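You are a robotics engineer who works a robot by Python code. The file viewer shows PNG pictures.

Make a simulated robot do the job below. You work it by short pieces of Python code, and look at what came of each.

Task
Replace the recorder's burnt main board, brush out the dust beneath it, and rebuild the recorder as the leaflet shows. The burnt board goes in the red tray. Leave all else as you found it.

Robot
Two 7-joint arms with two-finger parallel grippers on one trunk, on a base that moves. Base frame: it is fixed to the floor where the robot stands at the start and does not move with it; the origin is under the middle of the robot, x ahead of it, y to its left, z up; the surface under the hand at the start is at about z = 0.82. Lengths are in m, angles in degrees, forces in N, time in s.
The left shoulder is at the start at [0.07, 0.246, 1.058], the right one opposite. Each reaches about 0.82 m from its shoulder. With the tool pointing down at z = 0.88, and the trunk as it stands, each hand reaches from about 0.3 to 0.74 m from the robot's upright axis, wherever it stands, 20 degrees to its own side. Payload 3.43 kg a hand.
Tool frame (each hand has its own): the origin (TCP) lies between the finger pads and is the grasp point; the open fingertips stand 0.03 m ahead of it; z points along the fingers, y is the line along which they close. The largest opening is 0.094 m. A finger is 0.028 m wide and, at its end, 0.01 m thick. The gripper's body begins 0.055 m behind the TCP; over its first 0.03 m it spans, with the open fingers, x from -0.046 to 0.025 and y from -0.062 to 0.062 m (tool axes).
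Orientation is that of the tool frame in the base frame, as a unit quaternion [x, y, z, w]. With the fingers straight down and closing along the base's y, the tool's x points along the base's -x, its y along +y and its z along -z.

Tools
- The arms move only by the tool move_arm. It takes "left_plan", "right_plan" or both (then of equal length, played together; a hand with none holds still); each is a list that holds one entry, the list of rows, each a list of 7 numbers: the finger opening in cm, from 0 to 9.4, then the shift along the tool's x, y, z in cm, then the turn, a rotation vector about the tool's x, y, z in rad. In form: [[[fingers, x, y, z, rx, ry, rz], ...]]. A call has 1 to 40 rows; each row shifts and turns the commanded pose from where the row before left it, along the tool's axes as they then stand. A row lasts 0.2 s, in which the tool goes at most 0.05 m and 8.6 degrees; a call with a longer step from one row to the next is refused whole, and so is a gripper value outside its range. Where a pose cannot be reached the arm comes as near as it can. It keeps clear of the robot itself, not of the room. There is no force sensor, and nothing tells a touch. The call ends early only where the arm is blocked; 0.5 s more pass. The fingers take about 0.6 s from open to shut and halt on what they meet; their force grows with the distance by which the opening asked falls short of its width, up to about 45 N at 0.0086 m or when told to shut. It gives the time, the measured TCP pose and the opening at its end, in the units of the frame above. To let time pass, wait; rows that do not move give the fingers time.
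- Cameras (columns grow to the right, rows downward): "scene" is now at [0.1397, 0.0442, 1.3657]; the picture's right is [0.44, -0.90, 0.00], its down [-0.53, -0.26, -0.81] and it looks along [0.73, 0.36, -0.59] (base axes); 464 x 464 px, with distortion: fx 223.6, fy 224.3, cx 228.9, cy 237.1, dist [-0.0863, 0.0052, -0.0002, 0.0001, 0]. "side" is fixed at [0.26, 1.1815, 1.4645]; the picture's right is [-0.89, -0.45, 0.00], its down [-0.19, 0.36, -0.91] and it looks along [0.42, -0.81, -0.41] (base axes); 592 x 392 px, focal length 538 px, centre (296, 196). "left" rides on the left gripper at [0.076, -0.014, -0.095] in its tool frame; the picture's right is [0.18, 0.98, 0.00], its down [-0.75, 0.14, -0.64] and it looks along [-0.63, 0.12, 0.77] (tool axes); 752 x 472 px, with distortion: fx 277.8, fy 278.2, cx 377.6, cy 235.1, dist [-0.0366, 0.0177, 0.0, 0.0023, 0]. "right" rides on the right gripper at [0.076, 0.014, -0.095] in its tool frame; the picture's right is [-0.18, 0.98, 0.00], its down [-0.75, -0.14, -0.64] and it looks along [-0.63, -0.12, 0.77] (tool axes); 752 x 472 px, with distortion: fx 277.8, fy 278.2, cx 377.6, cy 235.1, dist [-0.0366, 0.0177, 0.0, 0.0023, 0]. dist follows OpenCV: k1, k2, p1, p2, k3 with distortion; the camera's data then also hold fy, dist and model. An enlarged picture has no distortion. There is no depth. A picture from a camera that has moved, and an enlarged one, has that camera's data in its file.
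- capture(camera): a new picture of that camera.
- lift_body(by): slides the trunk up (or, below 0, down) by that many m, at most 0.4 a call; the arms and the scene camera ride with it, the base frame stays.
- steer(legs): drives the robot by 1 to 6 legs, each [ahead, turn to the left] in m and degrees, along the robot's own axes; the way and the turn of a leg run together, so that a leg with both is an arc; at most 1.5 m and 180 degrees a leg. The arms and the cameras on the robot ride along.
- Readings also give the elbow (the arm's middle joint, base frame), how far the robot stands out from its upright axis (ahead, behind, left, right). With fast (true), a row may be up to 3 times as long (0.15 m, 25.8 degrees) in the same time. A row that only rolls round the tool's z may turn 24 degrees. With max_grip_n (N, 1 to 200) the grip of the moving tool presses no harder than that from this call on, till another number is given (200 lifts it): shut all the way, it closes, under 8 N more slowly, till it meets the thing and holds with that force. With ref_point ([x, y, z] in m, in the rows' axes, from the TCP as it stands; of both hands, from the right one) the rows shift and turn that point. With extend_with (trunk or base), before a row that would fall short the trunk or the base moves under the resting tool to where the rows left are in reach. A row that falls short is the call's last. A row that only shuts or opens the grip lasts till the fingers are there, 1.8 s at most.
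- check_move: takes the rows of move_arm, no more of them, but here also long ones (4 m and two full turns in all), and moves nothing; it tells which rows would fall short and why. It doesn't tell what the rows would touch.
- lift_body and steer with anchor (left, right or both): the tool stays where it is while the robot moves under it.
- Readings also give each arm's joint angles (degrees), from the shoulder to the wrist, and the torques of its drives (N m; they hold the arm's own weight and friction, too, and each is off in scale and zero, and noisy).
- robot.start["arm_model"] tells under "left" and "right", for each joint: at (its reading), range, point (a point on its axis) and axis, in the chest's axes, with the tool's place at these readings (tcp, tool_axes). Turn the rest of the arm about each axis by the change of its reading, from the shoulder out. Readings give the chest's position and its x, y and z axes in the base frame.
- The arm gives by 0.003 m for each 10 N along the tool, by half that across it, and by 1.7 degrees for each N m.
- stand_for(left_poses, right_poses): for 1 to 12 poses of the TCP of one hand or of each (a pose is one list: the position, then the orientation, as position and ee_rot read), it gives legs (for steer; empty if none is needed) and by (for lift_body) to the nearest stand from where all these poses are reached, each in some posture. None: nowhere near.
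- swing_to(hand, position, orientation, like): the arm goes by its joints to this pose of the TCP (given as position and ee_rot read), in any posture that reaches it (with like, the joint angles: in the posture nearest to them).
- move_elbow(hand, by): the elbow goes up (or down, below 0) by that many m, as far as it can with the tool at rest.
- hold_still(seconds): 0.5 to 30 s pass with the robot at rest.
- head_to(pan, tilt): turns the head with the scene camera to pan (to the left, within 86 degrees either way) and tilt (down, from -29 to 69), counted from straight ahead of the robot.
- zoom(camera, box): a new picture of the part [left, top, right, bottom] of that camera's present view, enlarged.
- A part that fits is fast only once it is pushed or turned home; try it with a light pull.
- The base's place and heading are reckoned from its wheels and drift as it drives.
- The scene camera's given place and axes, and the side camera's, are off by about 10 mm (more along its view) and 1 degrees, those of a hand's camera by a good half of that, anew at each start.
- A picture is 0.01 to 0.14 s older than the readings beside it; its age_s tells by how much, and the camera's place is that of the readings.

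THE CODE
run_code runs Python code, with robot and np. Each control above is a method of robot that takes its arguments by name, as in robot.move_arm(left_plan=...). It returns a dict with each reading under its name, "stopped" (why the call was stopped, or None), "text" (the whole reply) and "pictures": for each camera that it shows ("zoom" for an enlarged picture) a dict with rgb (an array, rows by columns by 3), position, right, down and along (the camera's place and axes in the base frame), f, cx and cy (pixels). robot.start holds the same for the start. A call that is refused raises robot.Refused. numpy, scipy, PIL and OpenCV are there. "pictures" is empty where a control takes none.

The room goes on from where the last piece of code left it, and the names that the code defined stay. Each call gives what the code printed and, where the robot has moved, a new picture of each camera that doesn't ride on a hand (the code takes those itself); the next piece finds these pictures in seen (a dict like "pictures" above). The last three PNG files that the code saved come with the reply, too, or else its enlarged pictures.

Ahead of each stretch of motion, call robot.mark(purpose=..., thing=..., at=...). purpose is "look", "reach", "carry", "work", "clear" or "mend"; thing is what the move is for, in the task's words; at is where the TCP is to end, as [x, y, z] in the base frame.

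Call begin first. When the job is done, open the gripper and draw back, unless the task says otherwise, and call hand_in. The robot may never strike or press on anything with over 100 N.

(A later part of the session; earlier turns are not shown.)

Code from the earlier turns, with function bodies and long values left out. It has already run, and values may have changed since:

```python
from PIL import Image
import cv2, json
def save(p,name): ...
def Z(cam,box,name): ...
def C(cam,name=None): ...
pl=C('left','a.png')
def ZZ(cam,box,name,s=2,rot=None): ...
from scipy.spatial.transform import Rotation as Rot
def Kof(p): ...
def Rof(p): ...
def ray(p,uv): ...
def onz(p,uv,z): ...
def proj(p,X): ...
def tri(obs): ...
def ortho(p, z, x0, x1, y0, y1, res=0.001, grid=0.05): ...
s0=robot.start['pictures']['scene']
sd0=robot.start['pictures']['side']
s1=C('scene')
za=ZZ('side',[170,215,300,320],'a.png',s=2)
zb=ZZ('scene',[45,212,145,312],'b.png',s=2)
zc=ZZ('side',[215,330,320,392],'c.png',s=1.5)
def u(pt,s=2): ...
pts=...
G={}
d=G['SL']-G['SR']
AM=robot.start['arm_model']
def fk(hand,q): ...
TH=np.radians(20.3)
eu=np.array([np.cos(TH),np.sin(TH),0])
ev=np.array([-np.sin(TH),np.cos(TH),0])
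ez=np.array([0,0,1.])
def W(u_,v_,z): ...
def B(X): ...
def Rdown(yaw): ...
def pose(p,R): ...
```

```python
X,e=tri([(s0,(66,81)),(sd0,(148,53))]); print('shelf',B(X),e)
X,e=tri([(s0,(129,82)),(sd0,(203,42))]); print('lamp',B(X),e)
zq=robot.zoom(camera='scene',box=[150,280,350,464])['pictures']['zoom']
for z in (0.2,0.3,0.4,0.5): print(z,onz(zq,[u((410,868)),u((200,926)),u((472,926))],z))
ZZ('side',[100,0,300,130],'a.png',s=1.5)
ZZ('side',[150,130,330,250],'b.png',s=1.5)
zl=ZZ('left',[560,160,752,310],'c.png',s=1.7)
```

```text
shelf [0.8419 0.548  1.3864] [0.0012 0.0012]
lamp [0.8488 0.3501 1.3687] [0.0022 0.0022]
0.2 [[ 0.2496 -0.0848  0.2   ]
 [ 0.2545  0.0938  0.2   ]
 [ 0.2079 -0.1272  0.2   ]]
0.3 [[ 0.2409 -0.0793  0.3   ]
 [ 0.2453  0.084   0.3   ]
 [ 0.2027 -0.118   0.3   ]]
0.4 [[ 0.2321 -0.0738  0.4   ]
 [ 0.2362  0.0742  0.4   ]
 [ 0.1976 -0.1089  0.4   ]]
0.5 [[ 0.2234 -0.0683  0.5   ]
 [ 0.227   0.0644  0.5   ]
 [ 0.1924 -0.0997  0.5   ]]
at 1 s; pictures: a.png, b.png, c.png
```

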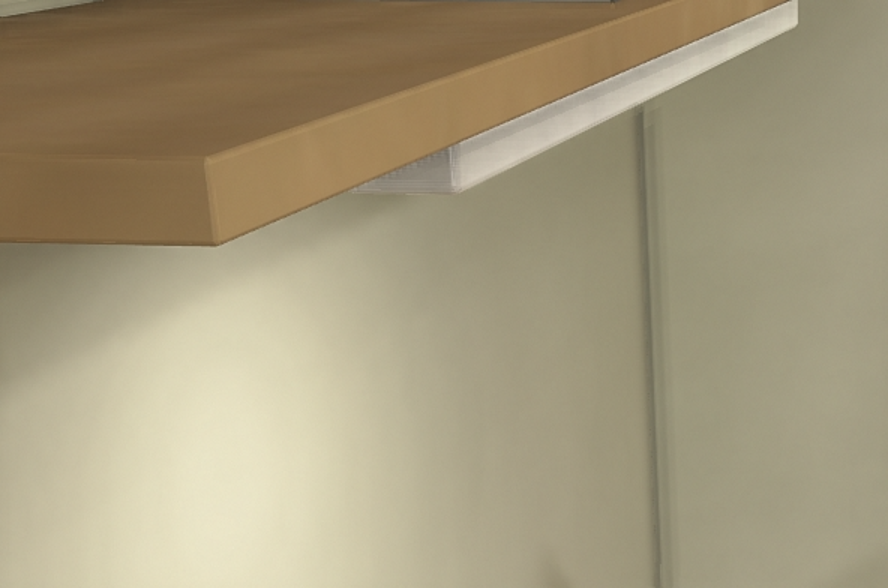

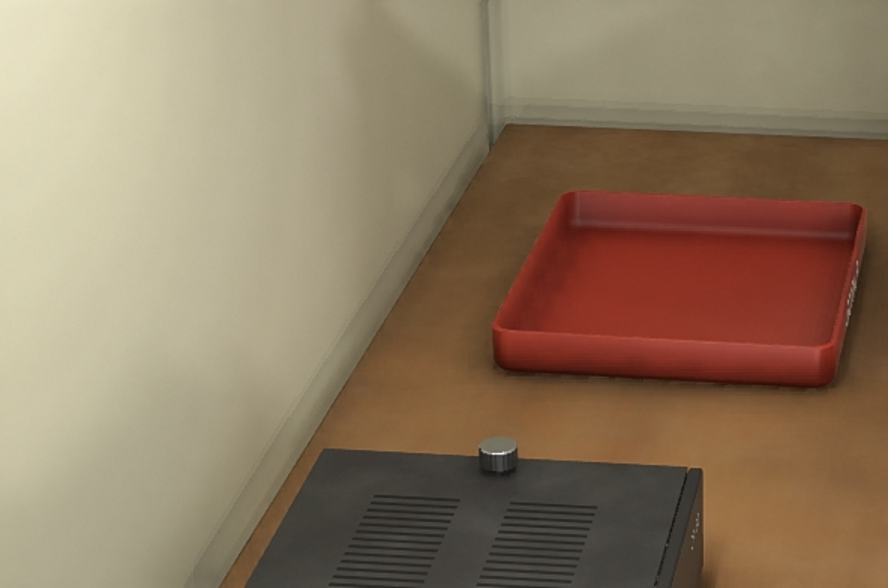

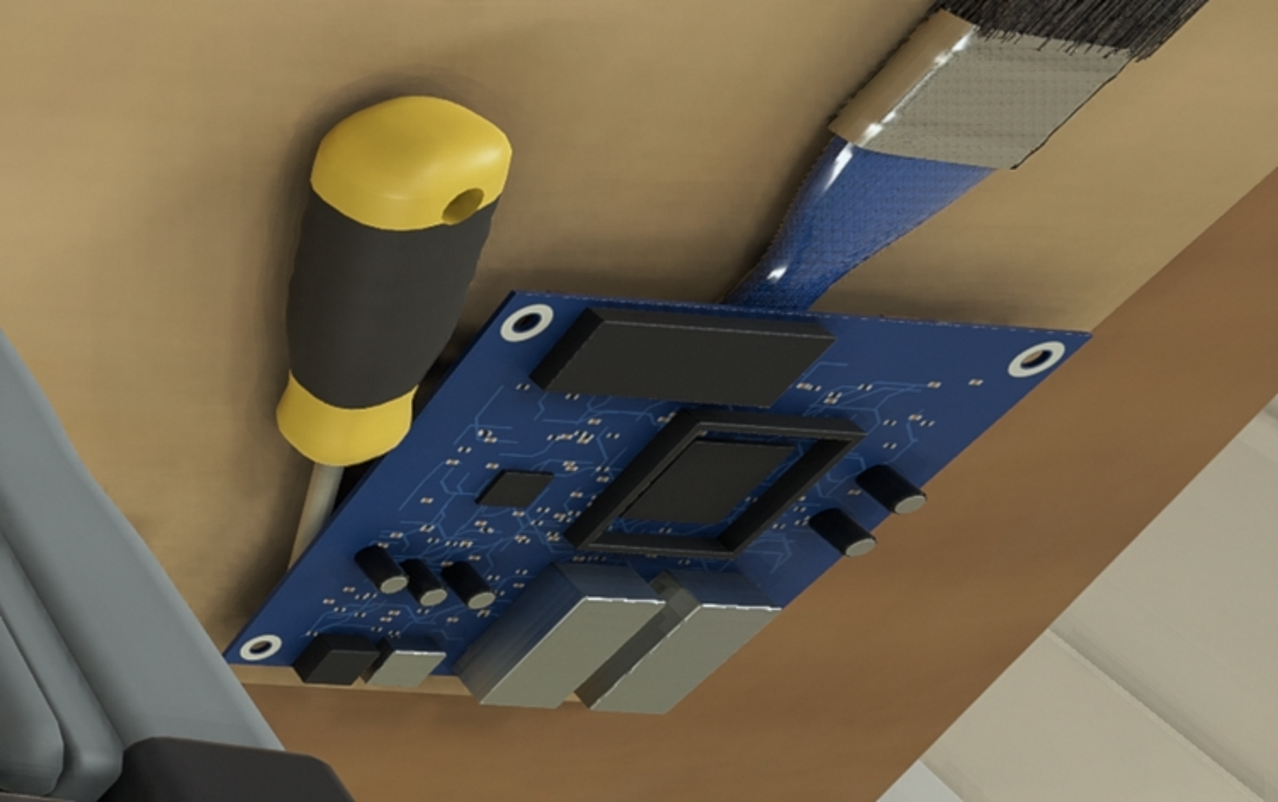

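```python
robot.mark(purpose="look", thing="new board, tools and the floor to the left", at=[0.3827,0.3932,1.0344])
r=robot.head_to(pan=70,tilt=38)
s2=C('scene')
Image.fromarray(s2['rgb']).resize((928,928),Image.BICUBIC).save('a.png')
print(s2['position'])
```

```text
[0.084  0.0924 1.3625]
at 3 s; pictures: scene, side, a.png
```

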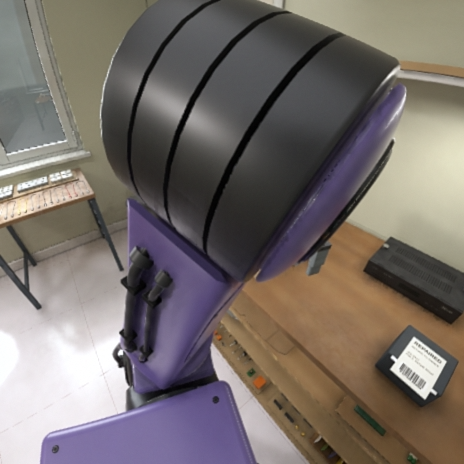

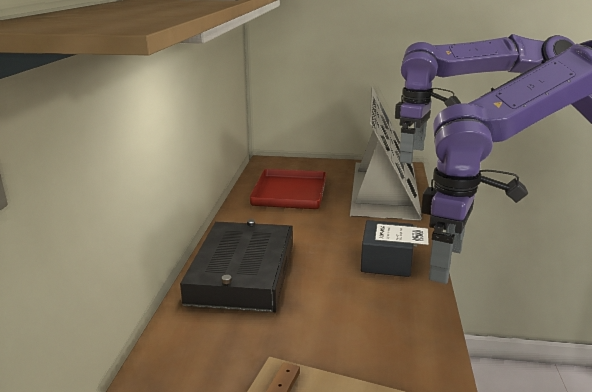

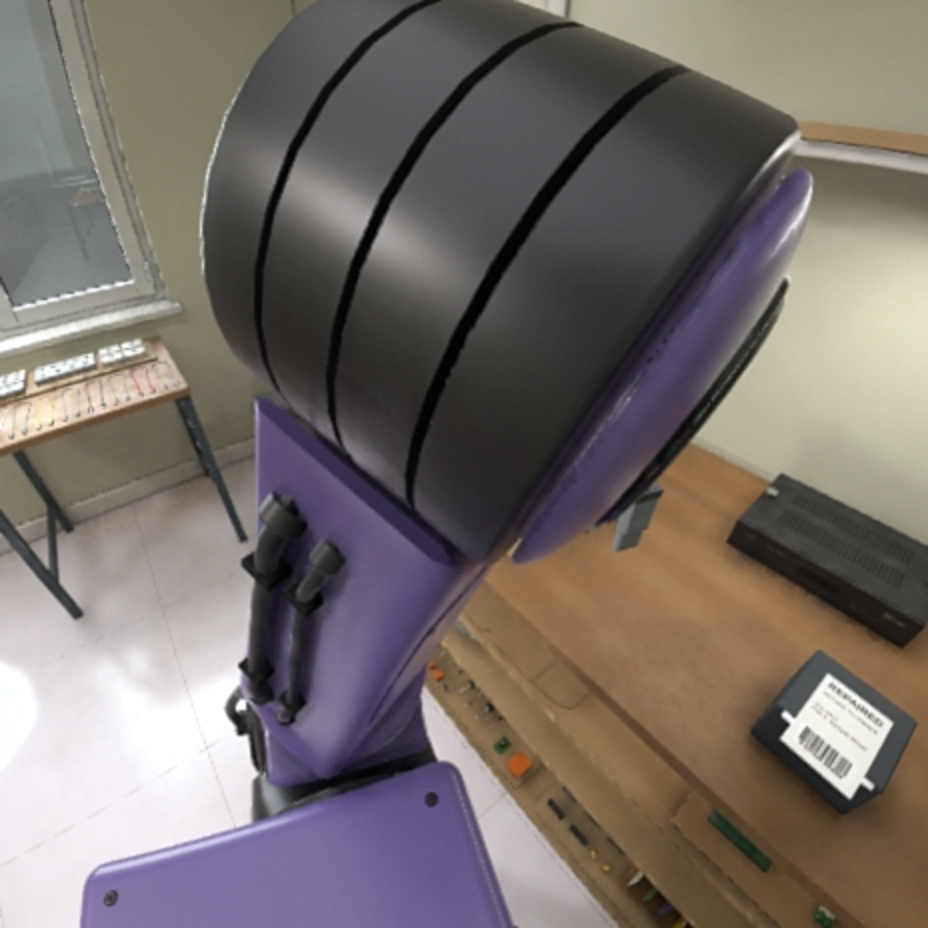

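```python
def T(name,obs):
    X,e=tri(obs); G[name]=X; print(name,B(X),e.round(4))
T('box top FL',[(s0,(241,304)),(sd0,(412,251))])
T('box top BL',[(s0,(247,272)),(sd0,(362,248))])
T('box top BR',[(s0,(288,277)),(sd0,(367,220))])
T('box bot FL',[(s0,(240,318)),(sd0,(411,277))])
print('leaflet foot',B(onz(sd0,[(421,220),(350,216)],0.82)),B(onz(s1,[(231,307),(203,267),(330,258)],0.82)))
print('leaflet top ray',[B(onz(sd0,(372,88),z)) for z in (1.05,1.1,1.15)])
print('tray',B(onz(sd0,[(250,197),(320,200),(326,172),(265,169)],0.845)))
print('mat',B(onz(pl,[(497,73),(433,281)],0.826)),B(onz(s0,[(111,309),(168,248),(34,273)],0.826)))
T('handle end',[(s0,(97,268)),(pl,(601,187))])
print('bench back',B(onz(sd0,[(253,155),(195,249),(108,390)],0.82)))
print('bench front',B(onz(sd0,[(425,165),(450,272),(476,390)],0.82)))

from scipy.optimize import least_squares
LIM=np.array(AM['left']['range'])
def fkf(hand,q):
    m=AM[hand]; R=np.eye(3); t=np.zeros(3); P=[];A=[]
    for i in range(7):
        a=np.array(m['axis'][i]); a=a/np.linalg.norm(a); o=np.array(m['point'][i])
        P.append(R@o+t); A.append(R@a)
        r=cv2.Rodrigues(a*np.radians(q[i]-m['at'][i]))[0]
        t=t+R@(o-r@o); R=R@r
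    return R@np.array(m['tcp'])+t, R@np.array(m['tool_axes']).T, np.array(P), np.array(A)
def chest(x,y,hd,z=1.0575):
    return np.array([x,y,z]),Rot.from_euler('z',hd,degrees=True).as_matrix()
def ik(hand,ch,p,R,q0,it=60,margin=1.0):
    c,Rc=ch; p=Rc.T@(p-c); R=Rc.T@R; q=np.array(q0,float)
    for k in range(it):
        pp,RR,P,A=fkf(hand,q)
        e=np.r_[p-pp,0.2*Rot.from_matrix(R@RR.T).as_rotvec()]
        if np.linalg.norm(e)<1e-4: break
        J=np.r_[np.cross(A,pp-P).T,0.2*A.T]
        w=np.ones(7)
        for _ in range(3):
            Jw=J*w; dq=w*(Jw.T@np.linalg.solve(Jw@Jw.T+1e-4*np.eye(6),e)); dq=np.degrees(dq)
            hit=((q<=LIM[:,0]+margin)&(dq<0))|((q>=LIM[:,1]-margin)&(dq>0))
            if not (hit&(w>0)).any(): break
            w[hit]=0
        s=min(1,15/max(1e-9,np.abs(dq).max())); q=np.clip(q+dq*s,LIM[:,0]+margin,LIM[:,1]-margin)
    return q,np.linalg.norm(e),P@Rc.T+c
def Rb(az,tilt=0,tdir=0):
    # tool down, camera (tool +x) at bench azimuth az; then fingers lean by tilt toward bench azimuth tdir
    R=Rot.from_euler('z',az+np.degrees(TH),degrees=True).as_matrix()@np.diag([1.,-1,-1])
    d=np.cos(np.radians(tdir))*eu+np.sin(np.radians(tdir))*ev
    return Rot.from_rotvec(np.cross(d,ez)*np.radians(tilt)).as_matrix()@R
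rng=np.random.default_rng(0)
def allik(hand,ch,p,R,n=25):
    out=[]
    for i in range(n):
        q,e,P=ik(hand,ch,p,R,rng.uniform(LIM[:,0],LIM[:,1]))
        if e<5e-4: out.append((q,P))
    return out
c=W(0.135,0.19,0); ch=chest(c[0],c[1],20.3+62)
for nm,p in {'SR':W(0.895,-0.106,0.91),'SL':W(0.895,0.144,0.91)}.items():
    print(nm)
    for q,P in allik('right',ch,p,Rb(180),30): print(q.round(0),B(P[3]).round(2))
```

```text
box top FL [ 0.521  -0.0032  0.8844] [0.0065 0.0065]
box top BL [ 0.6317 -0.0115  0.8851] [0. 0.]
box top BR [ 0.6197 -0.1329  0.8911] [0.0022 0.0022]
box bot FL [ 0.5188 -0.002   0.8218] [0.0049 0.0049]
leaflet foot [[ 0.474  -0.297   0.82  ]
 [ 0.6626 -0.299   0.82  ]] [[ 0.4702 -0.2911  0.82  ]
 [ 0.6642 -0.2985  0.82  ]
 [ 0.4528 -0.7199  0.82  ]]
leaflet top ray [array([ 0.6113, -0.8317,  1.05  ]), array([ 0.6164, -0.6086,  1.1   ]), array([ 0.6215, -0.3855,  1.15  ])]
tray [[ 0.9442 -0.3359  0.845 ]
 [ 0.7476 -0.3388  0.845 ]
 [ 0.7452 -0.5518  0.845 ]
 [ 0.9393 -0.5549  0.845 ]]
mat [[0.488  0.3541 0.826 ]
 [0.7829 0.2805 0.826 ]] [[0.4952 0.3751 0.826 ]
 [0.789  0.2967 0.826 ]
 [0.5953 0.7418 0.826 ]]
handle end [0.5831 0.4398 0.9004] [0.0041 0.0041]
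bench back [[ 1.0161 -0.7481  0.82  ]
 [ 1.0277 -0.075   0.82  ]
 [ 1.0357  0.3888  0.82  ]]
bench front [[ 0.4224 -0.7184  0.82  ]
 [ 0.4337 -0.0418  0.82  ]
 [ 0.4423  0.3185  0.82  ]]
SR
[147. 118.  90.  62. -35. 163.  99.] [ 0.59 -0.04  0.96]
[-54.  61. -86.  62.  -1. 145. 121.] [ 0.58 -0.07  0.99]
[ -39.  128.   89.   62. -163.   86.  111.] [0.65 0.11 1.18]
[ -39.  128.   89.   62. -163.   86.  111.] [0.65 0.11 1.18]
[ 116.   53.  -95.   62.  100. -100.  -21.] [0.67 0.14 1.13]
[151.  52. -90.  62.  55. -82. -16.] [0.64 0.09 1.19]
[ 27. 126.  98.  62. -11. -83.  15.] [ 0.58 -0.04  1.19]
[ 125.  119.   94.   62.  -65. -145.   56.] [ 0.58 -0.07  0.99]
[ -47.  128.   88.   62. -156.   90.  106.] [0.66 0.12 1.17]
[ 145.  118.   91.   62.  -69. -162.   64.] [ 0.59 -0.05  0.97]
[169.  52. -87.  62.  31. -78.  -8.] [0.62 0.05 1.21]
[ 141.   52.  -91.   62. -163.   86.  111.] [0.65 0.11 1.18]
[169.  52. -87.  62.  31. -78.  -8.] [0.62 0.05 1.21]
[ -64.  127.   85.   62.  100. -101.  -21.] [0.67 0.14 1.13]
[ 46. 124.  99.  62. -28. -93.  26.] [ 0.57 -0.07  1.16]
[169.  52. -87.  62.  32. -78.  -8.] [0.62 0.05 1.21]
[ -65.  127.   85.   62. -142.  101.   97.] [0.67 0.14 1.13]
[  48.   58.  -99.   62. -112.  155.   68.] [0.66 0.1  0.97]
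[ 13. 127.  96.  62.   3. -79.   6.] [ 0.59 -0.01  1.2 ]
[  76.   56.  -99.   62. -120.  131.   79.] [0.67 0.14 1.03]
SL
[ -65.   75. -101.   82.  -53. -128.   84.] [ 0.62 -0.04  1.03]
[162.  38. -51.  82.   9. -68.  25.] [0.6  0.12 1.25]
[  84.  105.  101.   82.  -50. -117.   78.] [ 0.62 -0.04  1.07]
[ -14.   66. -130.   82.  -49. -162.  105.] [0.62 0.   0.96]
[144.  28. -61.  82.  41. -70.   7.] [0.6  0.2  1.25]
[143.  27. -61.  82.  44. -70.   6.] [0.6  0.2  1.24]
[139. 108.  64.  82.  19. 139. 163.] [ 0.62 -0.02  1.  ]
[ -19.   68. -128.   82.   -5.  156.  146.] [ 0.62 -0.    0.97]
[134.  24. -67.  82.  58. -75.   0.] [0.6  0.24 1.23]
[ -14.   66. -130.   82.  -13.  161.  141.] [0.62 0.   0.96]
[ -15.   67. -129.   82.  -50. -160.  103.] [0.62 0.   0.96]
[ 115.   18.  -79.   82. -144.   91.  121.] [0.6  0.3  1.17]
[ 103.   17.  -88.   82. -136.  103.  112.] [0.61 0.32 1.12]
[ 160.  112.   52.   82.  -52. -155.  100.] [ 0.62 -0.01  0.97]
[134.  24. -67.  82.  58. -75.   0.] [0.6  0.24 1.23]
[  82.   18. -102.   82.  147. -130.   11.] [0.61 0.31 1.03]
[-19. 142. 128.  82.  12. -67.  23.] [0.6  0.12 1.26]
[  75.   20. -107.   82.  162. -141.   20.] [0.62 0.3  1.  ]
[166.  40. -50.  82. 147.  68. 171.] [0.6  0.1  1.25]
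[-25. 146. 125.  82.  22. -67.  17.] [0.6  0.15 1.26]
[ 16. 121. 134.  82. -30. -85.  55.] [ 0.61 -0.    1.19]
[ -38.   72. -118.   82.   17.  141.  162.] [ 0.62 -0.02  1.  ]
at 3 s; pictures: none, as the robot has not moved
```

```python
robot.mark(purpose="reach", thing="recorder's thumb screws", at=W(0.895,0.144,0.91).round(3).tolist())
r=robot.head_to(pan=-45,tilt=42)
r=robot.steer(legs=[[0,63.5],[0.235,22.8]])
print(r['text']); last=r
print(B([*r['robot x, y, heading'][:2],0]))
s3=C('scene')
Image.fromarray(s3['rgb']).resize((928,928),Image.BICUBIC).save('a.png')
```

```text
t: 10.7
left_position: [-0.3139, 0.6289, 1.0333]
left_ee_rot: [-0.689, 0.725, 0.0, -0.001]
left_width: 0.0939
left_joint angles: [169.7, -16.3, -36.1, 116.0, 43.3, -78.6, -21.3]
left_joint torques: [8.23, -2.14, -2.77, -6.07, 0.15, -0.02, 0.03]
left_elbow: [-0.114, 0.3802, 1.3288]
right_position: [0.1333, 0.7858, 1.0549]
right_ee_rot: [-0.689, 0.725, -0.001, 0.0]
right_width: 0.094
right_joint angles: [132.3, 6.0, 52.3, 63.5, 107.9, 105.1, -171.9]
right_joint torques: [16.2, 3.05, 6.11, -6.08, -0.15, 0.32, 0.1]
right_elbow: [0.3272, 0.5116, 1.2391]
trunk travel left (down, up): [-0.638, 0.202]
robot x, y, heading: [0.0618, 0.2269, 87.1]
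stands out: [0.614, 0.272, 0.455, 0.332]
chest position: [0.0589, 0.2285, 1.0582]
chest axes: [[0.0512, 0.9987, -0.001], [-0.9987, 0.0512, -0.0004], [-0.0004, 0.001, 1.0]]
head pan, tilt: [-44.9, 42.0]
[0.1367 0.1914 0.    ]
at 11 s; pictures: scene, side, a.png
```

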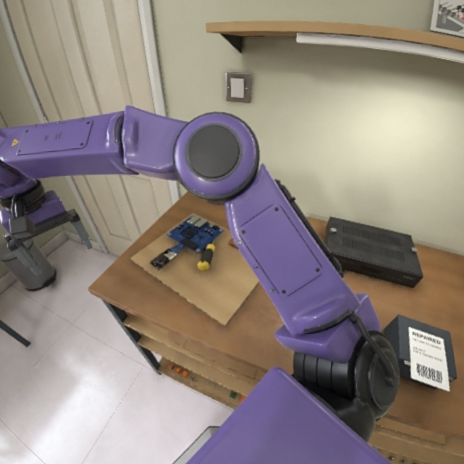

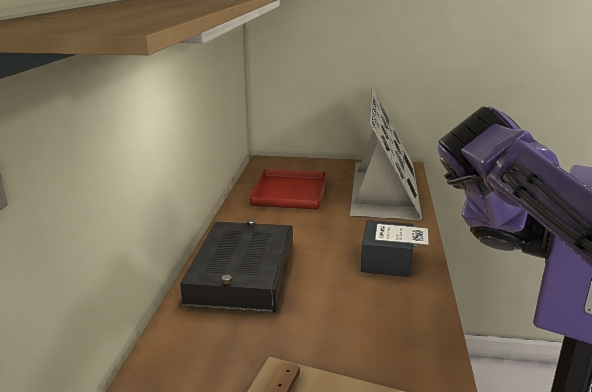

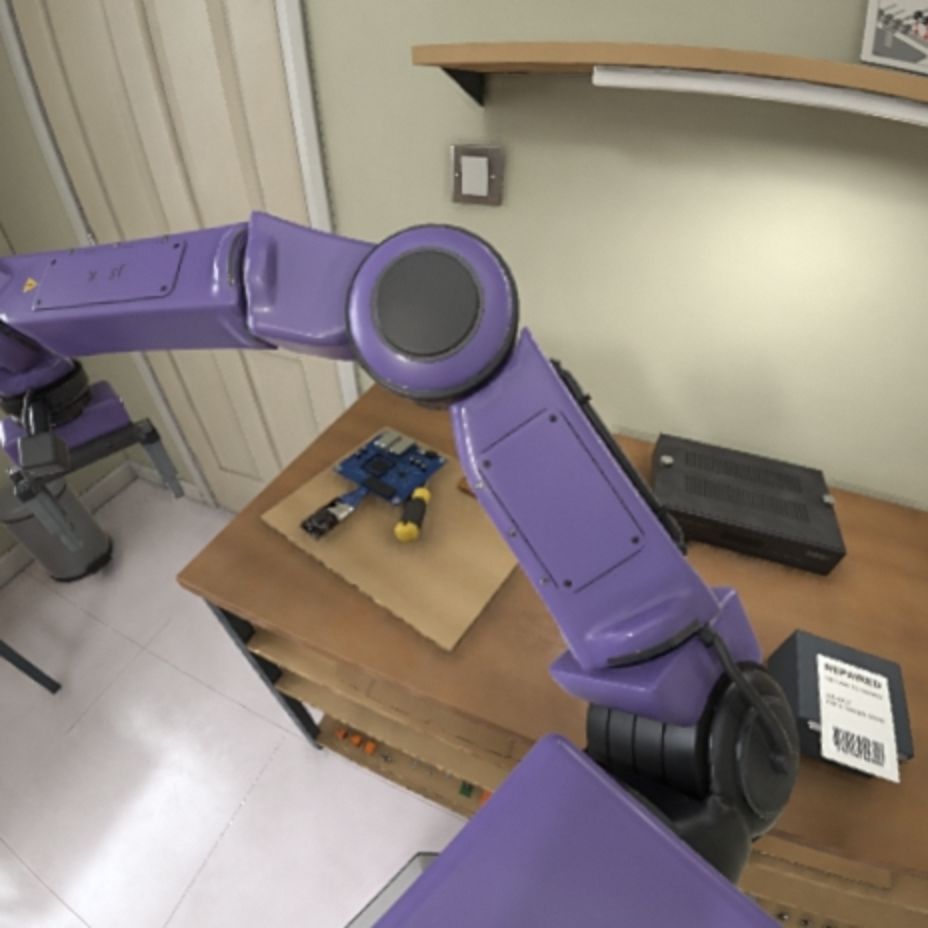

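```python
zm=ZZ('scene',[145,200,240,295],'a.png',s=2)
zr=ZZ('scene',[320,200,430,310],'b.png',s=2)
def CH(r=None):
    r=r or last; return np.array(r['chest position']),np.array(r['chest axes']).T
ch=CH()
print(fkf('right',last['right_joint angles'])[0]@ch[1].T+ch[0], last['right_position'])
q1,e,P=ik('right',ch,W(0.885,0.144,0.99),Rb(180),[150,35,-55,82,30,-70,15]); print(q1,e,B(P))
q0=np.array(last['right_joint angles'])
for s in np.linspace(0,1,11):
    p,R,P,A=fkf('right',q0+(q1-q0)*s); print(round(s,1),B(ch[1]@p+ch[0]),B(ch[1]@R[:,2]).round(2),B(ch[1]@P[3]+ch[0]).round(2))
```

```text
[0.1342 0.7865 1.054 ] [0.1333, 0.7858, 1.0549]
[161.8536  27.6537 -68.0248  81.7249  30.0673 -78.5622  15.3905] 7.194694050928458e-06 [[0.3248 0.1882 1.0583]
 [0.3885 0.1609 1.0583]
 [0.4349 0.1671 1.1314]
 [0.5684 0.1779 1.2865]
 [0.678  0.1688 1.2707]
 [0.885  0.1439 1.18  ]
 [0.885  0.144  1.125 ]]
0.0 [0.3987 0.6911 1.054 ] [-0. -0. -1.] [0.48 0.37 1.24]
0.1 [0.5242 0.7297 1.0525] [ 0.33  0.22 -0.92] [0.5  0.35 1.25]
0.2 [0.6416 0.7435 1.0783] [ 0.59  0.37 -0.72] [0.51 0.34 1.25]
0.3 [0.7387 0.7362 1.1133] [ 0.73  0.48 -0.49] [0.52 0.32 1.26]
0.4 [0.8135 0.7118 1.1402] [ 0.75  0.57 -0.32] [0.53 0.31 1.27]
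0.5 [0.8704 0.671  1.147 ] [ 0.71  0.64 -0.27] [0.54 0.29 1.27]
0.6 [0.914  0.6102 1.1301] [ 0.65  0.67 -0.35] [0.55 0.27 1.28]
0.7 [0.9438 0.5247 1.0942] [ 0.57  0.63 -0.53] [0.55 0.25 1.28]
0.8 [0.9537 0.4132 1.0499] [ 0.45  0.48 -0.75] [0.56 0.22 1.28]
0.9 [0.9355 0.2818 1.0108] [ 0.27  0.26 -0.93] [0.57 0.2  1.29]
1.0 [0.885 0.144 0.99 ] [ 0. -0. -1.] [0.57 0.18 1.29]
at 11 s; pictures: a.png, b.png
```

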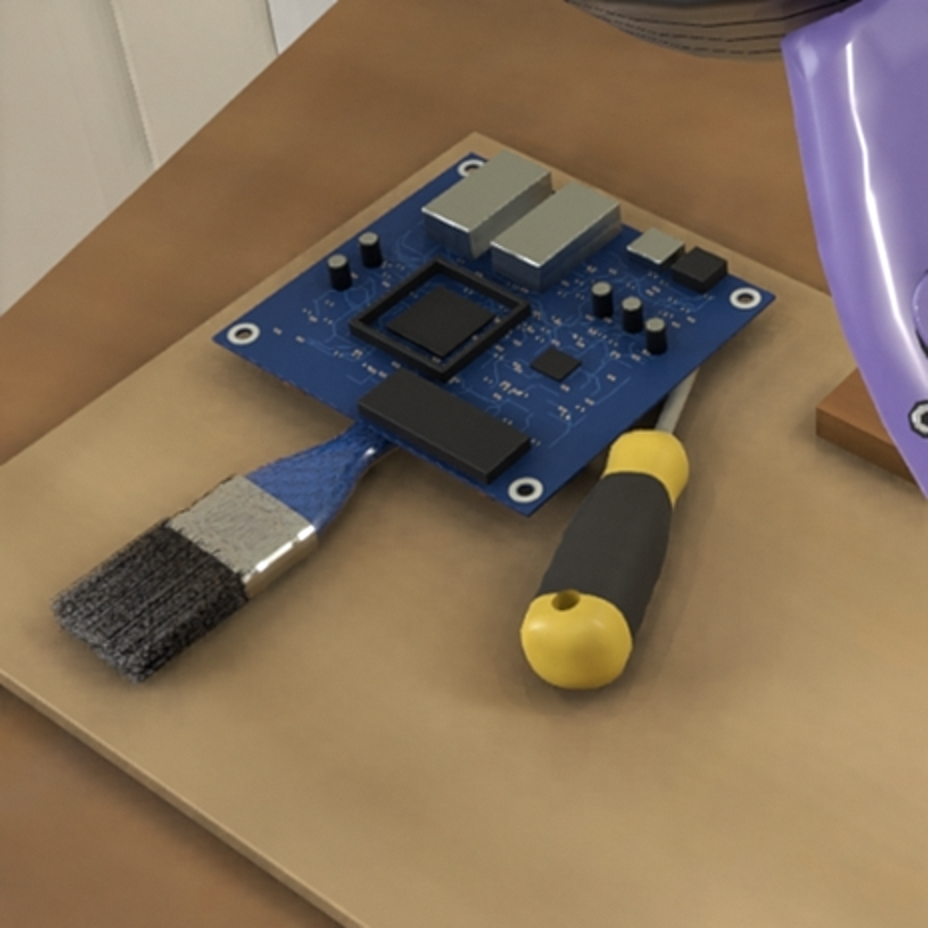

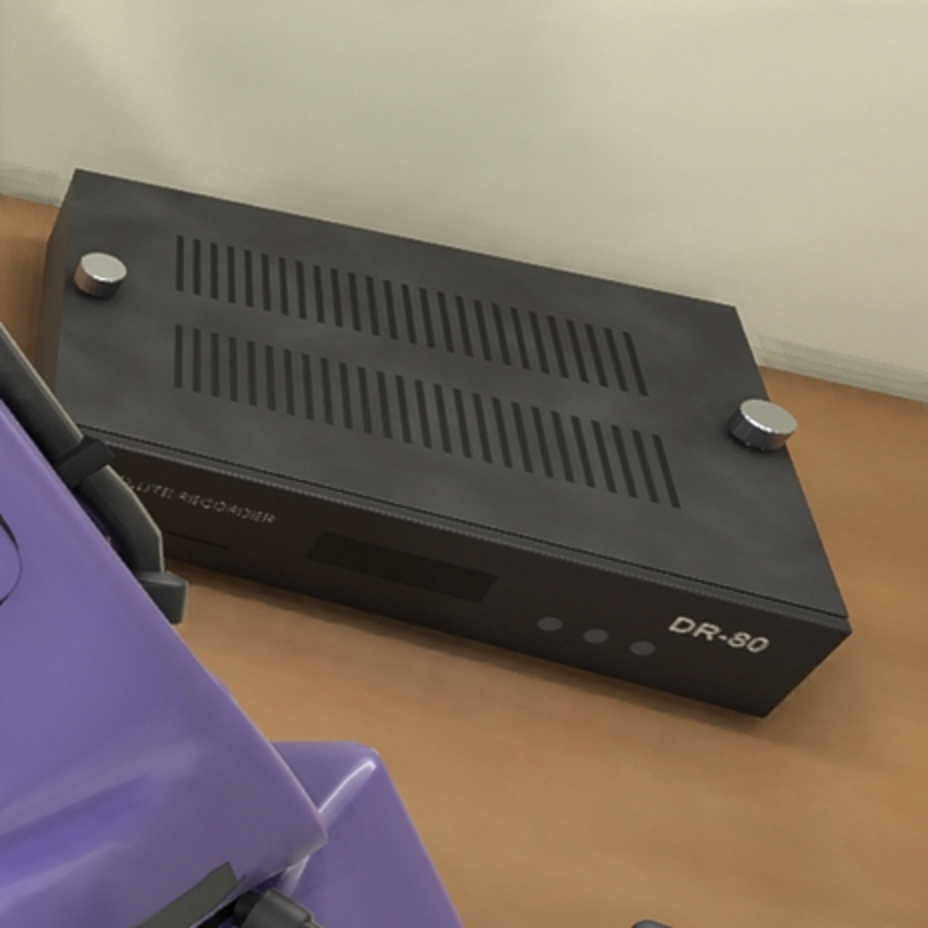

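```python
from scipy.spatial.transform import Slerp
from scipy.interpolate import CubicSpline, PchipInterpolator
CMD={}; OPEN={'left':9.4,'right':9.4}
def meas(h,r=None):
    r=r or last; return np.array(r[h+'_position'],float),Rot.from_quat(r[h+'_ee_rot']).as_matrix()
def sync(h=None):
    for k in ([h] if h else ['left','right']): CMD[k]=meas(k)
sync()
def to_rows(h,seq):
    p,R=CMD[h]; rows=[]
    for (p2,R2,w) in seq:
        rows.append([float(w)]+list(map(float,R.T@(p2-p)*100))+list(map(float,Rot.from_matrix(R.T@R2).as_rotvec())))
        p,R=p2,R2
    return rows
def path(h,wps,v=0.04,wmax=7.5,blend=0.04,n=None,slow_end=0.0,vend=0.008,rollmax=None):
    """wps: list of (p,R,opening cm or None). Corner-blended path, eased in and out."""
    p0,R0=CMD[h]; P=[p0];Rs=[R0];Wd=[OPEN[h]]
    for p,R,w in wps:
        P.append(np.array(p,float) if p is not None else P[-1]); Rs.append(R if R is not None else Rs[-1]); Wd.append(Wd[-1] if w is None else w)
    P=np.array(P); m=len(P)-1
    L=np.array([max(np.linalg.norm(P[i+1]-P[i]),np.degrees(Rot.from_matrix(Rs[i].T@Rs[i+1]).magnitude())/wmax*v,1e-5) for i in range(m)])
    S=np.r_[0,np.cumsum(L)]; sl=Slerp(S,Rot.from_matrix(np.array(Rs)))
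    lin=lambda s: np.array([np.interp(s,S,P[:,k]) for k in range(3)])
    def at(s):
        s=min(max(s,0),S[-1])
        for i in range(1,m):
            b=min(blend,L[i-1]*0.5,L[i]*0.5)
            if abs(s-S[i])<b:
                t=(s-S[i]+b)/(2*b); a,c=lin(S[i]-b),lin(S[i]+b)
                Ra,Rm,Rc=sl([S[i]-b,S[i],min(S[-1],S[i]+b)])
                ra=(Rm.inv()*Ra).as_rotvec(); rc=(Rm.inv()*Rc).as_rotvec()
                return (1-t)**2*a+2*t*(1-t)*P[i]+t*t*c,(Rm*Rot.from_rotvec((1-t)**2*ra+t*t*rc)).as_matrix()
        return lin(s),sl([s])[0].as_matrix()
    ss=np.linspace(0,S[-1],600); acc=0.012
    vv=np.minimum(v,np.minimum(np.sqrt(2*acc*(ss+2e-4)),np.sqrt(2*acc*(S[-1]-ss+2e-4))))
    if slow_end>0: vv=np.minimum(vv,np.sqrt(vend**2+2*acc*np.maximum(0,S[-1]-slow_end-ss)))
    tt=np.r_[0,np.cumsum(np.diff(ss)/(0.5*(vv[1:]+vv[:-1])))]
    N=n or max(1,int(np.ceil(tt[-1])))
    out=[]
    for k in range(1,N+1):
        s=np.interp(tt[-1]*k/N,tt,ss); p,R=at(s); out.append((p,R,float(np.interp(s,S,Wd))))
    out[-1]=(P[-1],Rs[-1],Wd[-1])
    return out
def show(h):
    p,R=meas(h); pc,Rc=CMD[h]
    print(h,'at',B(p),'err mm',(B(p-pc)*1000).round(1),'deg',np.degrees(B(Rot.from_matrix(R@Rc.T).as_rotvec())).round(2),'w',last[h+'_width'],'q',last[h+'_joint angles'],'elb',B(last[h+'_elbow']).round(2),'tq',last[h+'_joint torques'],'cz',last['chest position'][2])
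def play(seqs,quiet=False,**kw):
    global last
    N=max(len(s) for s in seqs.values())
    for i in range(0,N,40):
        a={h+'_plan':[to_rows(h,s[i:i+40])] for h,s in seqs.items()}
        r=robot.move_arm(**a,**kw); last=r
        for h,s in seqs.items():
            e=s[i:i+40][-1]; CMD[h]=(e[0],e[1]); OPEN[h]=e[2]
        if r['stopped']:
            print('STOPPED',r['stopped']); print(r['text'])
            for h in seqs: show(h); sync(h)
            return r
    if not quiet:
        for h in seqs: show(h)
    return r
def check(seqs):
    a={h+'_plan':[to_rows(h,s[:40])] for h,s in seqs.items()}
    return robot.check_move(**a)['text']
def go(h,wps,kw={},**k):
    return play({h:path(h,wps,**k)},**kw)
def grip(h,w,force=None):
    p,R=CMD[h]; return play({h:[(p,R,w)]},**({'max_grip_n':force} if force else {}))
def mark(purpose,thing,p): robot.mark(purpose=purpose,thing=thing,at=[round(float(x),4) for x in p])
def swing(h,p,R,like):
    global last
    last=robot.swing_to(hand=h,position=list(map(float,p)),orientation=list(map(float,Rot.from_matrix(R).as_quat())),like=list(map(float,like)))
    CMD[h]=(np.array(p),R)
    if last['stopped']: print(last['text'])
    show(h)
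pv=W(0.70,0.42,1.0)
q1,e,P=ik('right',ch,pv,Rb(205),[125,5,-55,100,60,-70,15]); print(q1,e,B(P))
for s in np.linspace(0,1,11):
    p,R,P,A=fkf('right',q0+(q1-q0)*s); print(round(s,1),B(ch[1]@p+ch[0]),B(ch[1]@R[:,2]).round(2),B(ch[1]@P[3]+ch[0]).round(2))
```

```text
[148.6303 -18.1279 -48.2762 105.5726  60.6881 -81.5179   9.7638] 2.657589582656173e-06 [[0.3248 0.1882 1.0583]
 [0.3885 0.1609 1.0583]
 [0.3805 0.2111 1.1287]
 [0.3895 0.3387 1.2887]
 [0.4922 0.3778 1.272 ]
 [0.7    0.42   1.19  ]
 [0.7    0.42   1.135 ]]
0.0 [0.3987 0.6911 1.054 ] [-0. -0. -1.] [0.48 0.37 1.24]
0.1 [0.4626 0.7287 1.0212] [ 0.29  0.18 -0.94] [0.48 0.37 1.24]
0.2 [0.5203 0.7585 1.0089] [ 0.48  0.36 -0.8 ] [0.47 0.37 1.25]
0.3 [0.5655 0.7782 1.0063] [ 0.56  0.52 -0.65] [0.46 0.37 1.25]
0.4 [0.5988 0.7848 1.0034] [ 0.53  0.64 -0.55] [0.45 0.37 1.26]
0.5 [0.6249 0.7742 0.9949] [ 0.45  0.71 -0.54] [0.44 0.36 1.26]
0.6 [0.6486 0.7428 0.9817] [ 0.35  0.71 -0.61] [0.43 0.36 1.27]
0.7 [0.672  0.6885 0.9691] [ 0.26  0.63 -0.74] [0.42 0.36 1.27]
0.8 [0.6925 0.6128 0.9647] [ 0.18  0.46 -0.87] [0.41 0.35 1.28]
0.9 [0.7041 0.5206 0.9742] [ 0.1   0.24 -0.96] [0.4  0.34 1.28]
1.0 [0.7  0.42 1.  ] [ 0.  0. -1.] [0.39 0.34 1.29]
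at 11 s; pictures: none, as the robot has not moved
```

```python
mark("reach","left thumb screw",W(0.895,0.144,0.91))
pv=W(0.70,0.42,1.02)
q1,e,P=ik('right',ch,pv,Rb(205),[135,-5,-58,103,65,-85,10]); print(q1)
swing('right',pv,Rb(205),q1)
LOG=[]
def HC(h,name=None,box=None,s=1.5,rot=0):
    if box is None:
        r=robot.capture(camera=h); p=r['pictures'][h]
    else:
        r=robot.zoom(camera=h,box=[float(b) for b in box]); p=r['pictures']['zoom']
    p=dict(p); p['hand']=h; p['tcp']=meas(h,r if h+'_position' in r else last); p['w']=(r if h+'_width' in r else last)[h+'_width']; LOG.append(p)
    if name:
        im=Image.fromarray(p['rgb']); im=im.resize((int(im.width*s),int(im.height*s)),Image.BICUBIC)
        if rot: im=im.rotate(rot,expand=True)
        im.save(name)
    return p
h1=HC('right','a.png')
print(robot.capture(camera='right').keys())
```

```text
[146.1495 -21.3068 -53.4839 103.9101  66.636  -88.293    9.8482]
Traceback (most recent call last):
  File "code16", line 4, in <module>
    swing('right',pv,Rb(205),q1)
    ~~~~~^^^^^^^^^^^^^^^^^^^^^^^
  File "code15", line 73, in swing
    last=robot.swing_to(hand=h,position=list(map(float,p)),orientation=list(map(float,Rot.from_matrix(R).as_quat())),like=list(map(float,like)))
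Refused: it found no way there; nothing moved
at 11 s; pictures: scene, side
```

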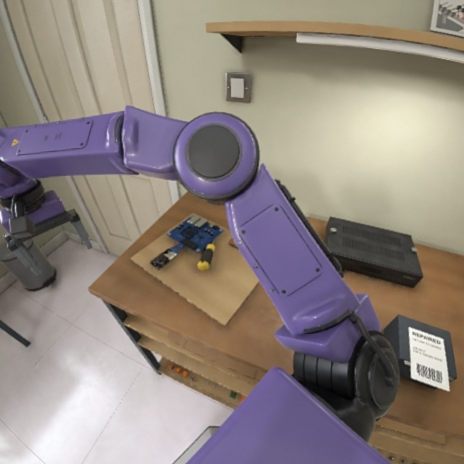

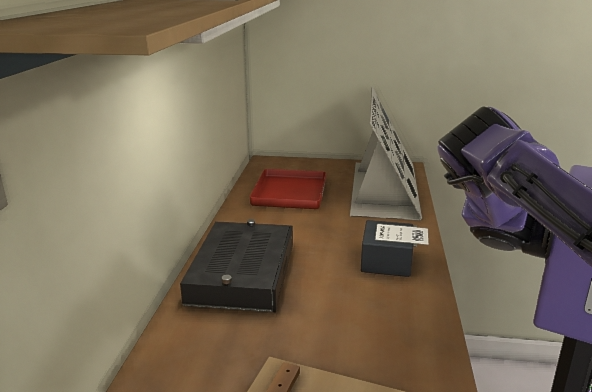

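```python
def swing_eval(hand,q0,q1,ch):
    pts=np.array([ch[1]@fkf(hand,q0+(q1-q0)*s)[0]+ch[0] for s in np.linspace(0,1,21)])
    a,b=pts[0],pts[-1]; t=np.clip((pts-a)@(b-a)/((b-a)@(b-a)),0,1)
    dev=np.linalg.norm(pts-(a+t[:,None]*(b-a)),axis=1).max()
    dev2=np.linalg.norm(pts-(a+np.linspace(0,1,21)[:,None]*(b-a)),axis=1).max()
    return dev,dev2,min(a[2],b[2])-pts[:,2].min(),B(pts)[:,0].max()
for tgt in [(0.70,0.42,1.0),(0.66,0.50,1.0),(0.72,0.52,1.0),(0.62,0.55,1.0)]:
  for seed in ([165,10,-20,100,10,-70,30],[150,-15,-50,100,60,-80,10],[150,35,10,100,-30,-80,60],[130,45,30,100,-50,-95,80]):
    q1,e,P=ik('right',ch,W(*tgt),Rb(205),seed)
    print(tgt,q1.round(0),round(e,4),np.round(swing_eval('right',q0,q1,ch),3),B(P[3]).round(2))
```

```text
(0.7, 0.42, 1.0) [169.  10. -24. 106.  15. -71.  38.] 0.0 [0.237 0.262 0.    0.7  ] [0.48 0.21 1.33]
(0.7, 0.42, 1.0) [149. -18. -48. 106.  60. -81.  10.] 0.0 [0.217 0.234 0.033 0.704] [0.39 0.34 1.29]
(0.7, 0.42, 1.0) [169.  10. -24. 106.  14. -71.  38.] 0.0 [0.238 0.263 0.    0.7  ] [0.48 0.21 1.33]
(0.7, 0.42, 1.0) [ 167.   76.   26.  106.  -31. -122.  105.] 0.0 [0.309 0.322 0.    0.7  ] [0.66 0.09 1.13]
(0.66, 0.5, 1.0) [161.   5. -15.  98.  21. -73.  46.] 0.0001 [0.217 0.243 0.    0.66 ] [0.46 0.26 1.32]
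(0.66, 0.5, 1.0) [147. -22. -40.  98.  63. -84.  23.] 0.0 [0.2   0.217 0.03  0.66 ] [0.37 0.35 1.28]
(0.66, 0.5, 1.0) [163.  34.   7.  98. -13. -83.  77.] 0.0 [0.259 0.277 0.    0.66 ] [0.57 0.19 1.28]
(0.66, 0.5, 1.0) [ 154.   54.   29.   98.  -28. -101.   97.] 0.0001 [0.269 0.289 0.    0.66 ] [0.64 0.17 1.21]
(0.72, 0.52, 1.0) [152.  10. -17.  83.  22. -79.  45.] 0.0 [0.241 0.252 0.    0.72 ] [0.51 0.28 1.29]
(0.72, 0.52, 1.0) [139. -12. -43.  83.  62. -88.  26.] 0.0 [0.221 0.225 0.024 0.72 ] [0.43 0.37 1.26]
(0.72, 0.52, 1.0) [154.  35.   9.  83. -11. -88.  71.] 0.0 [0.275 0.285 0.    0.72 ] [0.59 0.22 1.26]
(0.72, 0.52, 1.0) [ 146.   52.   31.   83.  -26. -103.   87.] 0.0001 [0.284 0.296 0.    0.72 ] [0.64 0.19 1.2 ]
(0.62, 0.55, 1.0) [157.   0.  -9.  94.  25. -75.  52.] 0.0 [0.207 0.233 0.    0.62 ] [0.45 0.29 1.31]
(0.62, 0.55, 1.0) [149. -21. -29.  94.  58. -83.  35.] 0.0 [0.188 0.211 0.018 0.62 ] [0.37 0.35 1.28]
(0.62, 0.55, 1.0) [156.  28.  14.  94.  -9. -83.  81.] 0.0 [0.241 0.263 0.    0.62 ] [0.56 0.23 1.28]
(0.62, 0.55, 1.0) [146.  45.  35.  94. -24. -97.  99.] 0.0 [0.249 0.273 0.    0.62 ] [0.62 0.22 1.23]
at 11 s; pictures: none, as the robot has not moved
```

```python
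LOG=[]
def HC(h,name=None,box=None,s=1.5,rot=0):
    if box is None:
        r=robot.capture(camera=h); p=r['pictures'][h]
    else:
        r=robot.zoom(camera=h,box=[float(b) for b in box]); p=r['pictures']['zoom']
    p=dict(p); p['hand']=h; p['tcp']=meas(h,r if h+'_position' in r else last); p['w']=(r if h+'_width' in r else last)[h+'_width']; LOG.append(p)
    if name:
        im=Image.fromarray(p['rgb']); im=im.resize((int(im.width*s),int(im.height*s)),Image.BICUBIC)
        if rot: im=im.rotate(rot,expand=True)
        im.save(name)
    return p
pv=W(0.70,0.44,1.0)
q1,e,P=ik('right',ch,pv,Rb(205),[160,0,-32,104,30,-73,30]); print(q1)
qm=q0+(q1-q0)*0.68
p,R,P,A=fkf('right',qm); pm=ch[1]@p+ch[0]; Rm=ch[1]@R
print(qm,B(pm),swing_eval('right',q0,qm,ch),swing_eval('right',qm,q1,ch))
mark("reach","left thumb screw",W(0.895,0.144,0.91))
swing('right',pm,Rm,qm)
swing('right',pv,Rb(205),q1)
h1=HC('right','a.png')
print(robot.capture(camera='right').keys())
```

```text
[161.1297  -0.3065 -29.3275 102.4138  30.83   -72.4026  28.796 ]
[151.9042   1.7116  -3.2067  89.9614  55.4924 -15.6018 -35.4267] [0.6384 0.7312 1.0563] (np.float64(0.08242022330610381), np.float64(0.10941279350764035), np.float64(0.008424425332595575), np.float64(0.638395978374232)) (np.float64(0.022999311525542587), np.float64(0.030518668572825043), np.float64(0.0017405000140718885), np.float64(0.7000150379867198))
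right at [0.64   0.7306 1.0551] err mm [ 1.6 -0.6 -1.2] deg [ 0.03  0.05 -0.03] w 0.094 q [151.3, 0.1, -4.7, 89.4, 60.7, -17.0, -38.3] elb [0.46 0.31 1.3 ] tq [15.48, -0.41, 0.87, -7.73, 0.01, 0.44, 0.16] cz 1.0577
right at [0.6998 0.4404 0.9998] err mm [-0.2  0.4 -0.2] deg [ 0.01 -0.23 -0.02] w 0.094 q [160.7, -0.9, -29.6, 102.2, 31.6, -72.5, 28.5] elb [0.44 0.27 1.32] tq [11.39, -3.35, -0.58, -6.7, -0.21, 0.07, 0.1] cz 1.0578
dict_keys(['stopped', 'text', 'taken', 'pictures'])
at 16 s; pictures: scene, side, a.png
```

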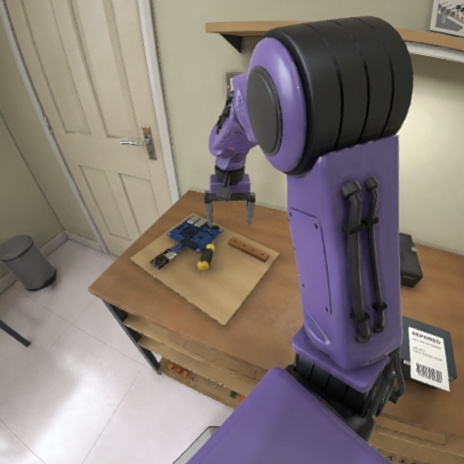

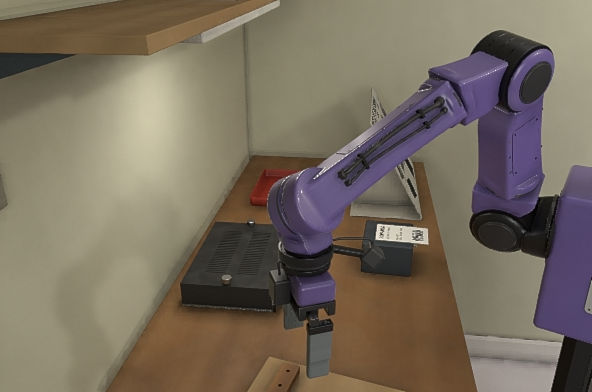

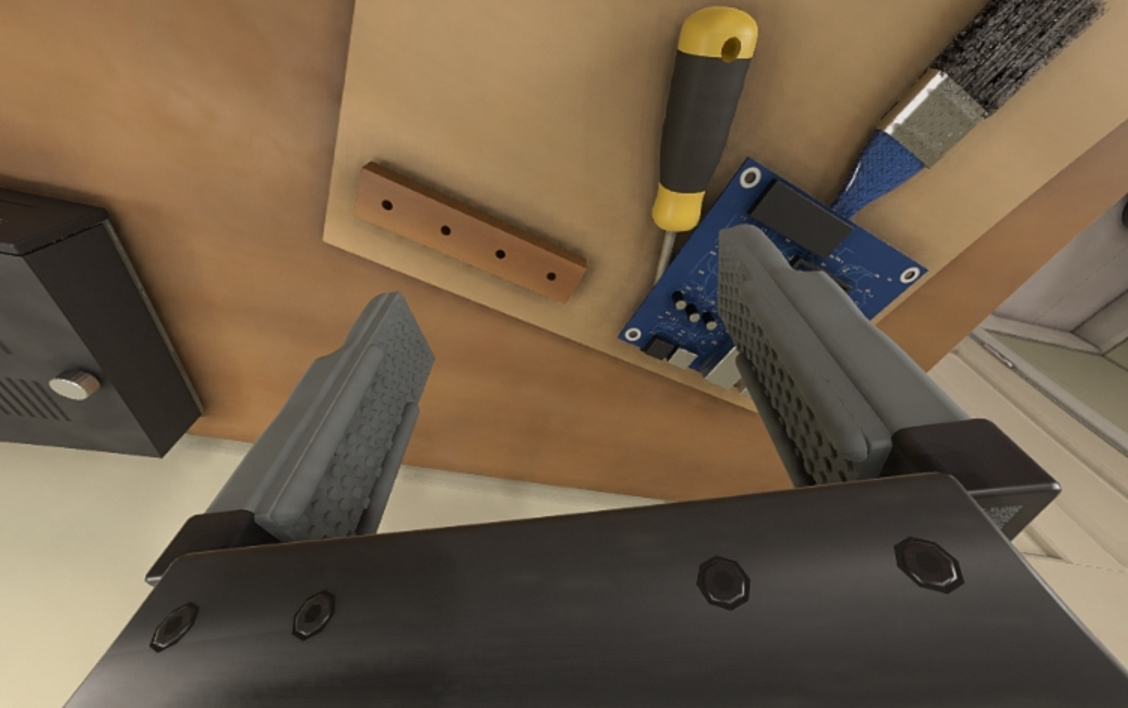

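```python
h1b=HC('right','a.png',[225,95,405,208],s=1.5)
h1m=HC('right','b.png',[400,0,752,260],s=1.5)
h1r=HC('right','c.png',[0,110,300,320],s=1.5)
for p in (h1,h1b): print({k:v for k,v in p.items() if k!='rgb'},p['rgb'].shape)
print(robot.capture(camera='right')['text'])
```

```text
{'position': array([0.4394, 0.6119, 1.0944]), 'right': array([-0.5693,  0.8222, -0.0004]), 'down': array([0.6276, 0.435 , 0.6456]), 'along': array([ 0.531 ,  0.3673, -0.7636]), 'f': 277.8, 'cx': 377.6, 'cy': 235.1, 'fy': 278.2, 'dist': array([-0.0366,  0.0177,  0.    ,  0.0023,  0.    ]), 'model': 'radial', 'age_s': 0.041, 'hand': 'right', 'tcp': (array([0.5036, 0.6558, 0.9998]), array([[-0.7036, -0.7106,  0.0037],
       [-0.7106,  0.7036,  0.0015],
       [-0.0037, -0.0015, -1.    ]])), 'w': 0.094} (472, 752, 3)
{'position': array([0.4394, 0.6119, 1.0944]), 'right': array([-0.5693,  0.8222, -0.0004]), 'down': array([0.6276, 0.435 , 0.6456]), 'along': array([ 0.531 ,  0.3673, -0.7636]), 'f': 1135.9, 'cx': 638.1, 'cy': 582.1, 'age_s': 0.041, 'hand': 'right', 'tcp': (array([0.5036, 0.6558, 0.9998]), array([[-0.7036, -0.7106,  0.0037],
       [-0.7106,  0.7036,  0.0015],
       [-0.0037, -0.0015, -1.    ]])), 'w': 0.094} (472, 752, 3)
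taken
at 16 s; pictures: a.png, b.png, c.png
```

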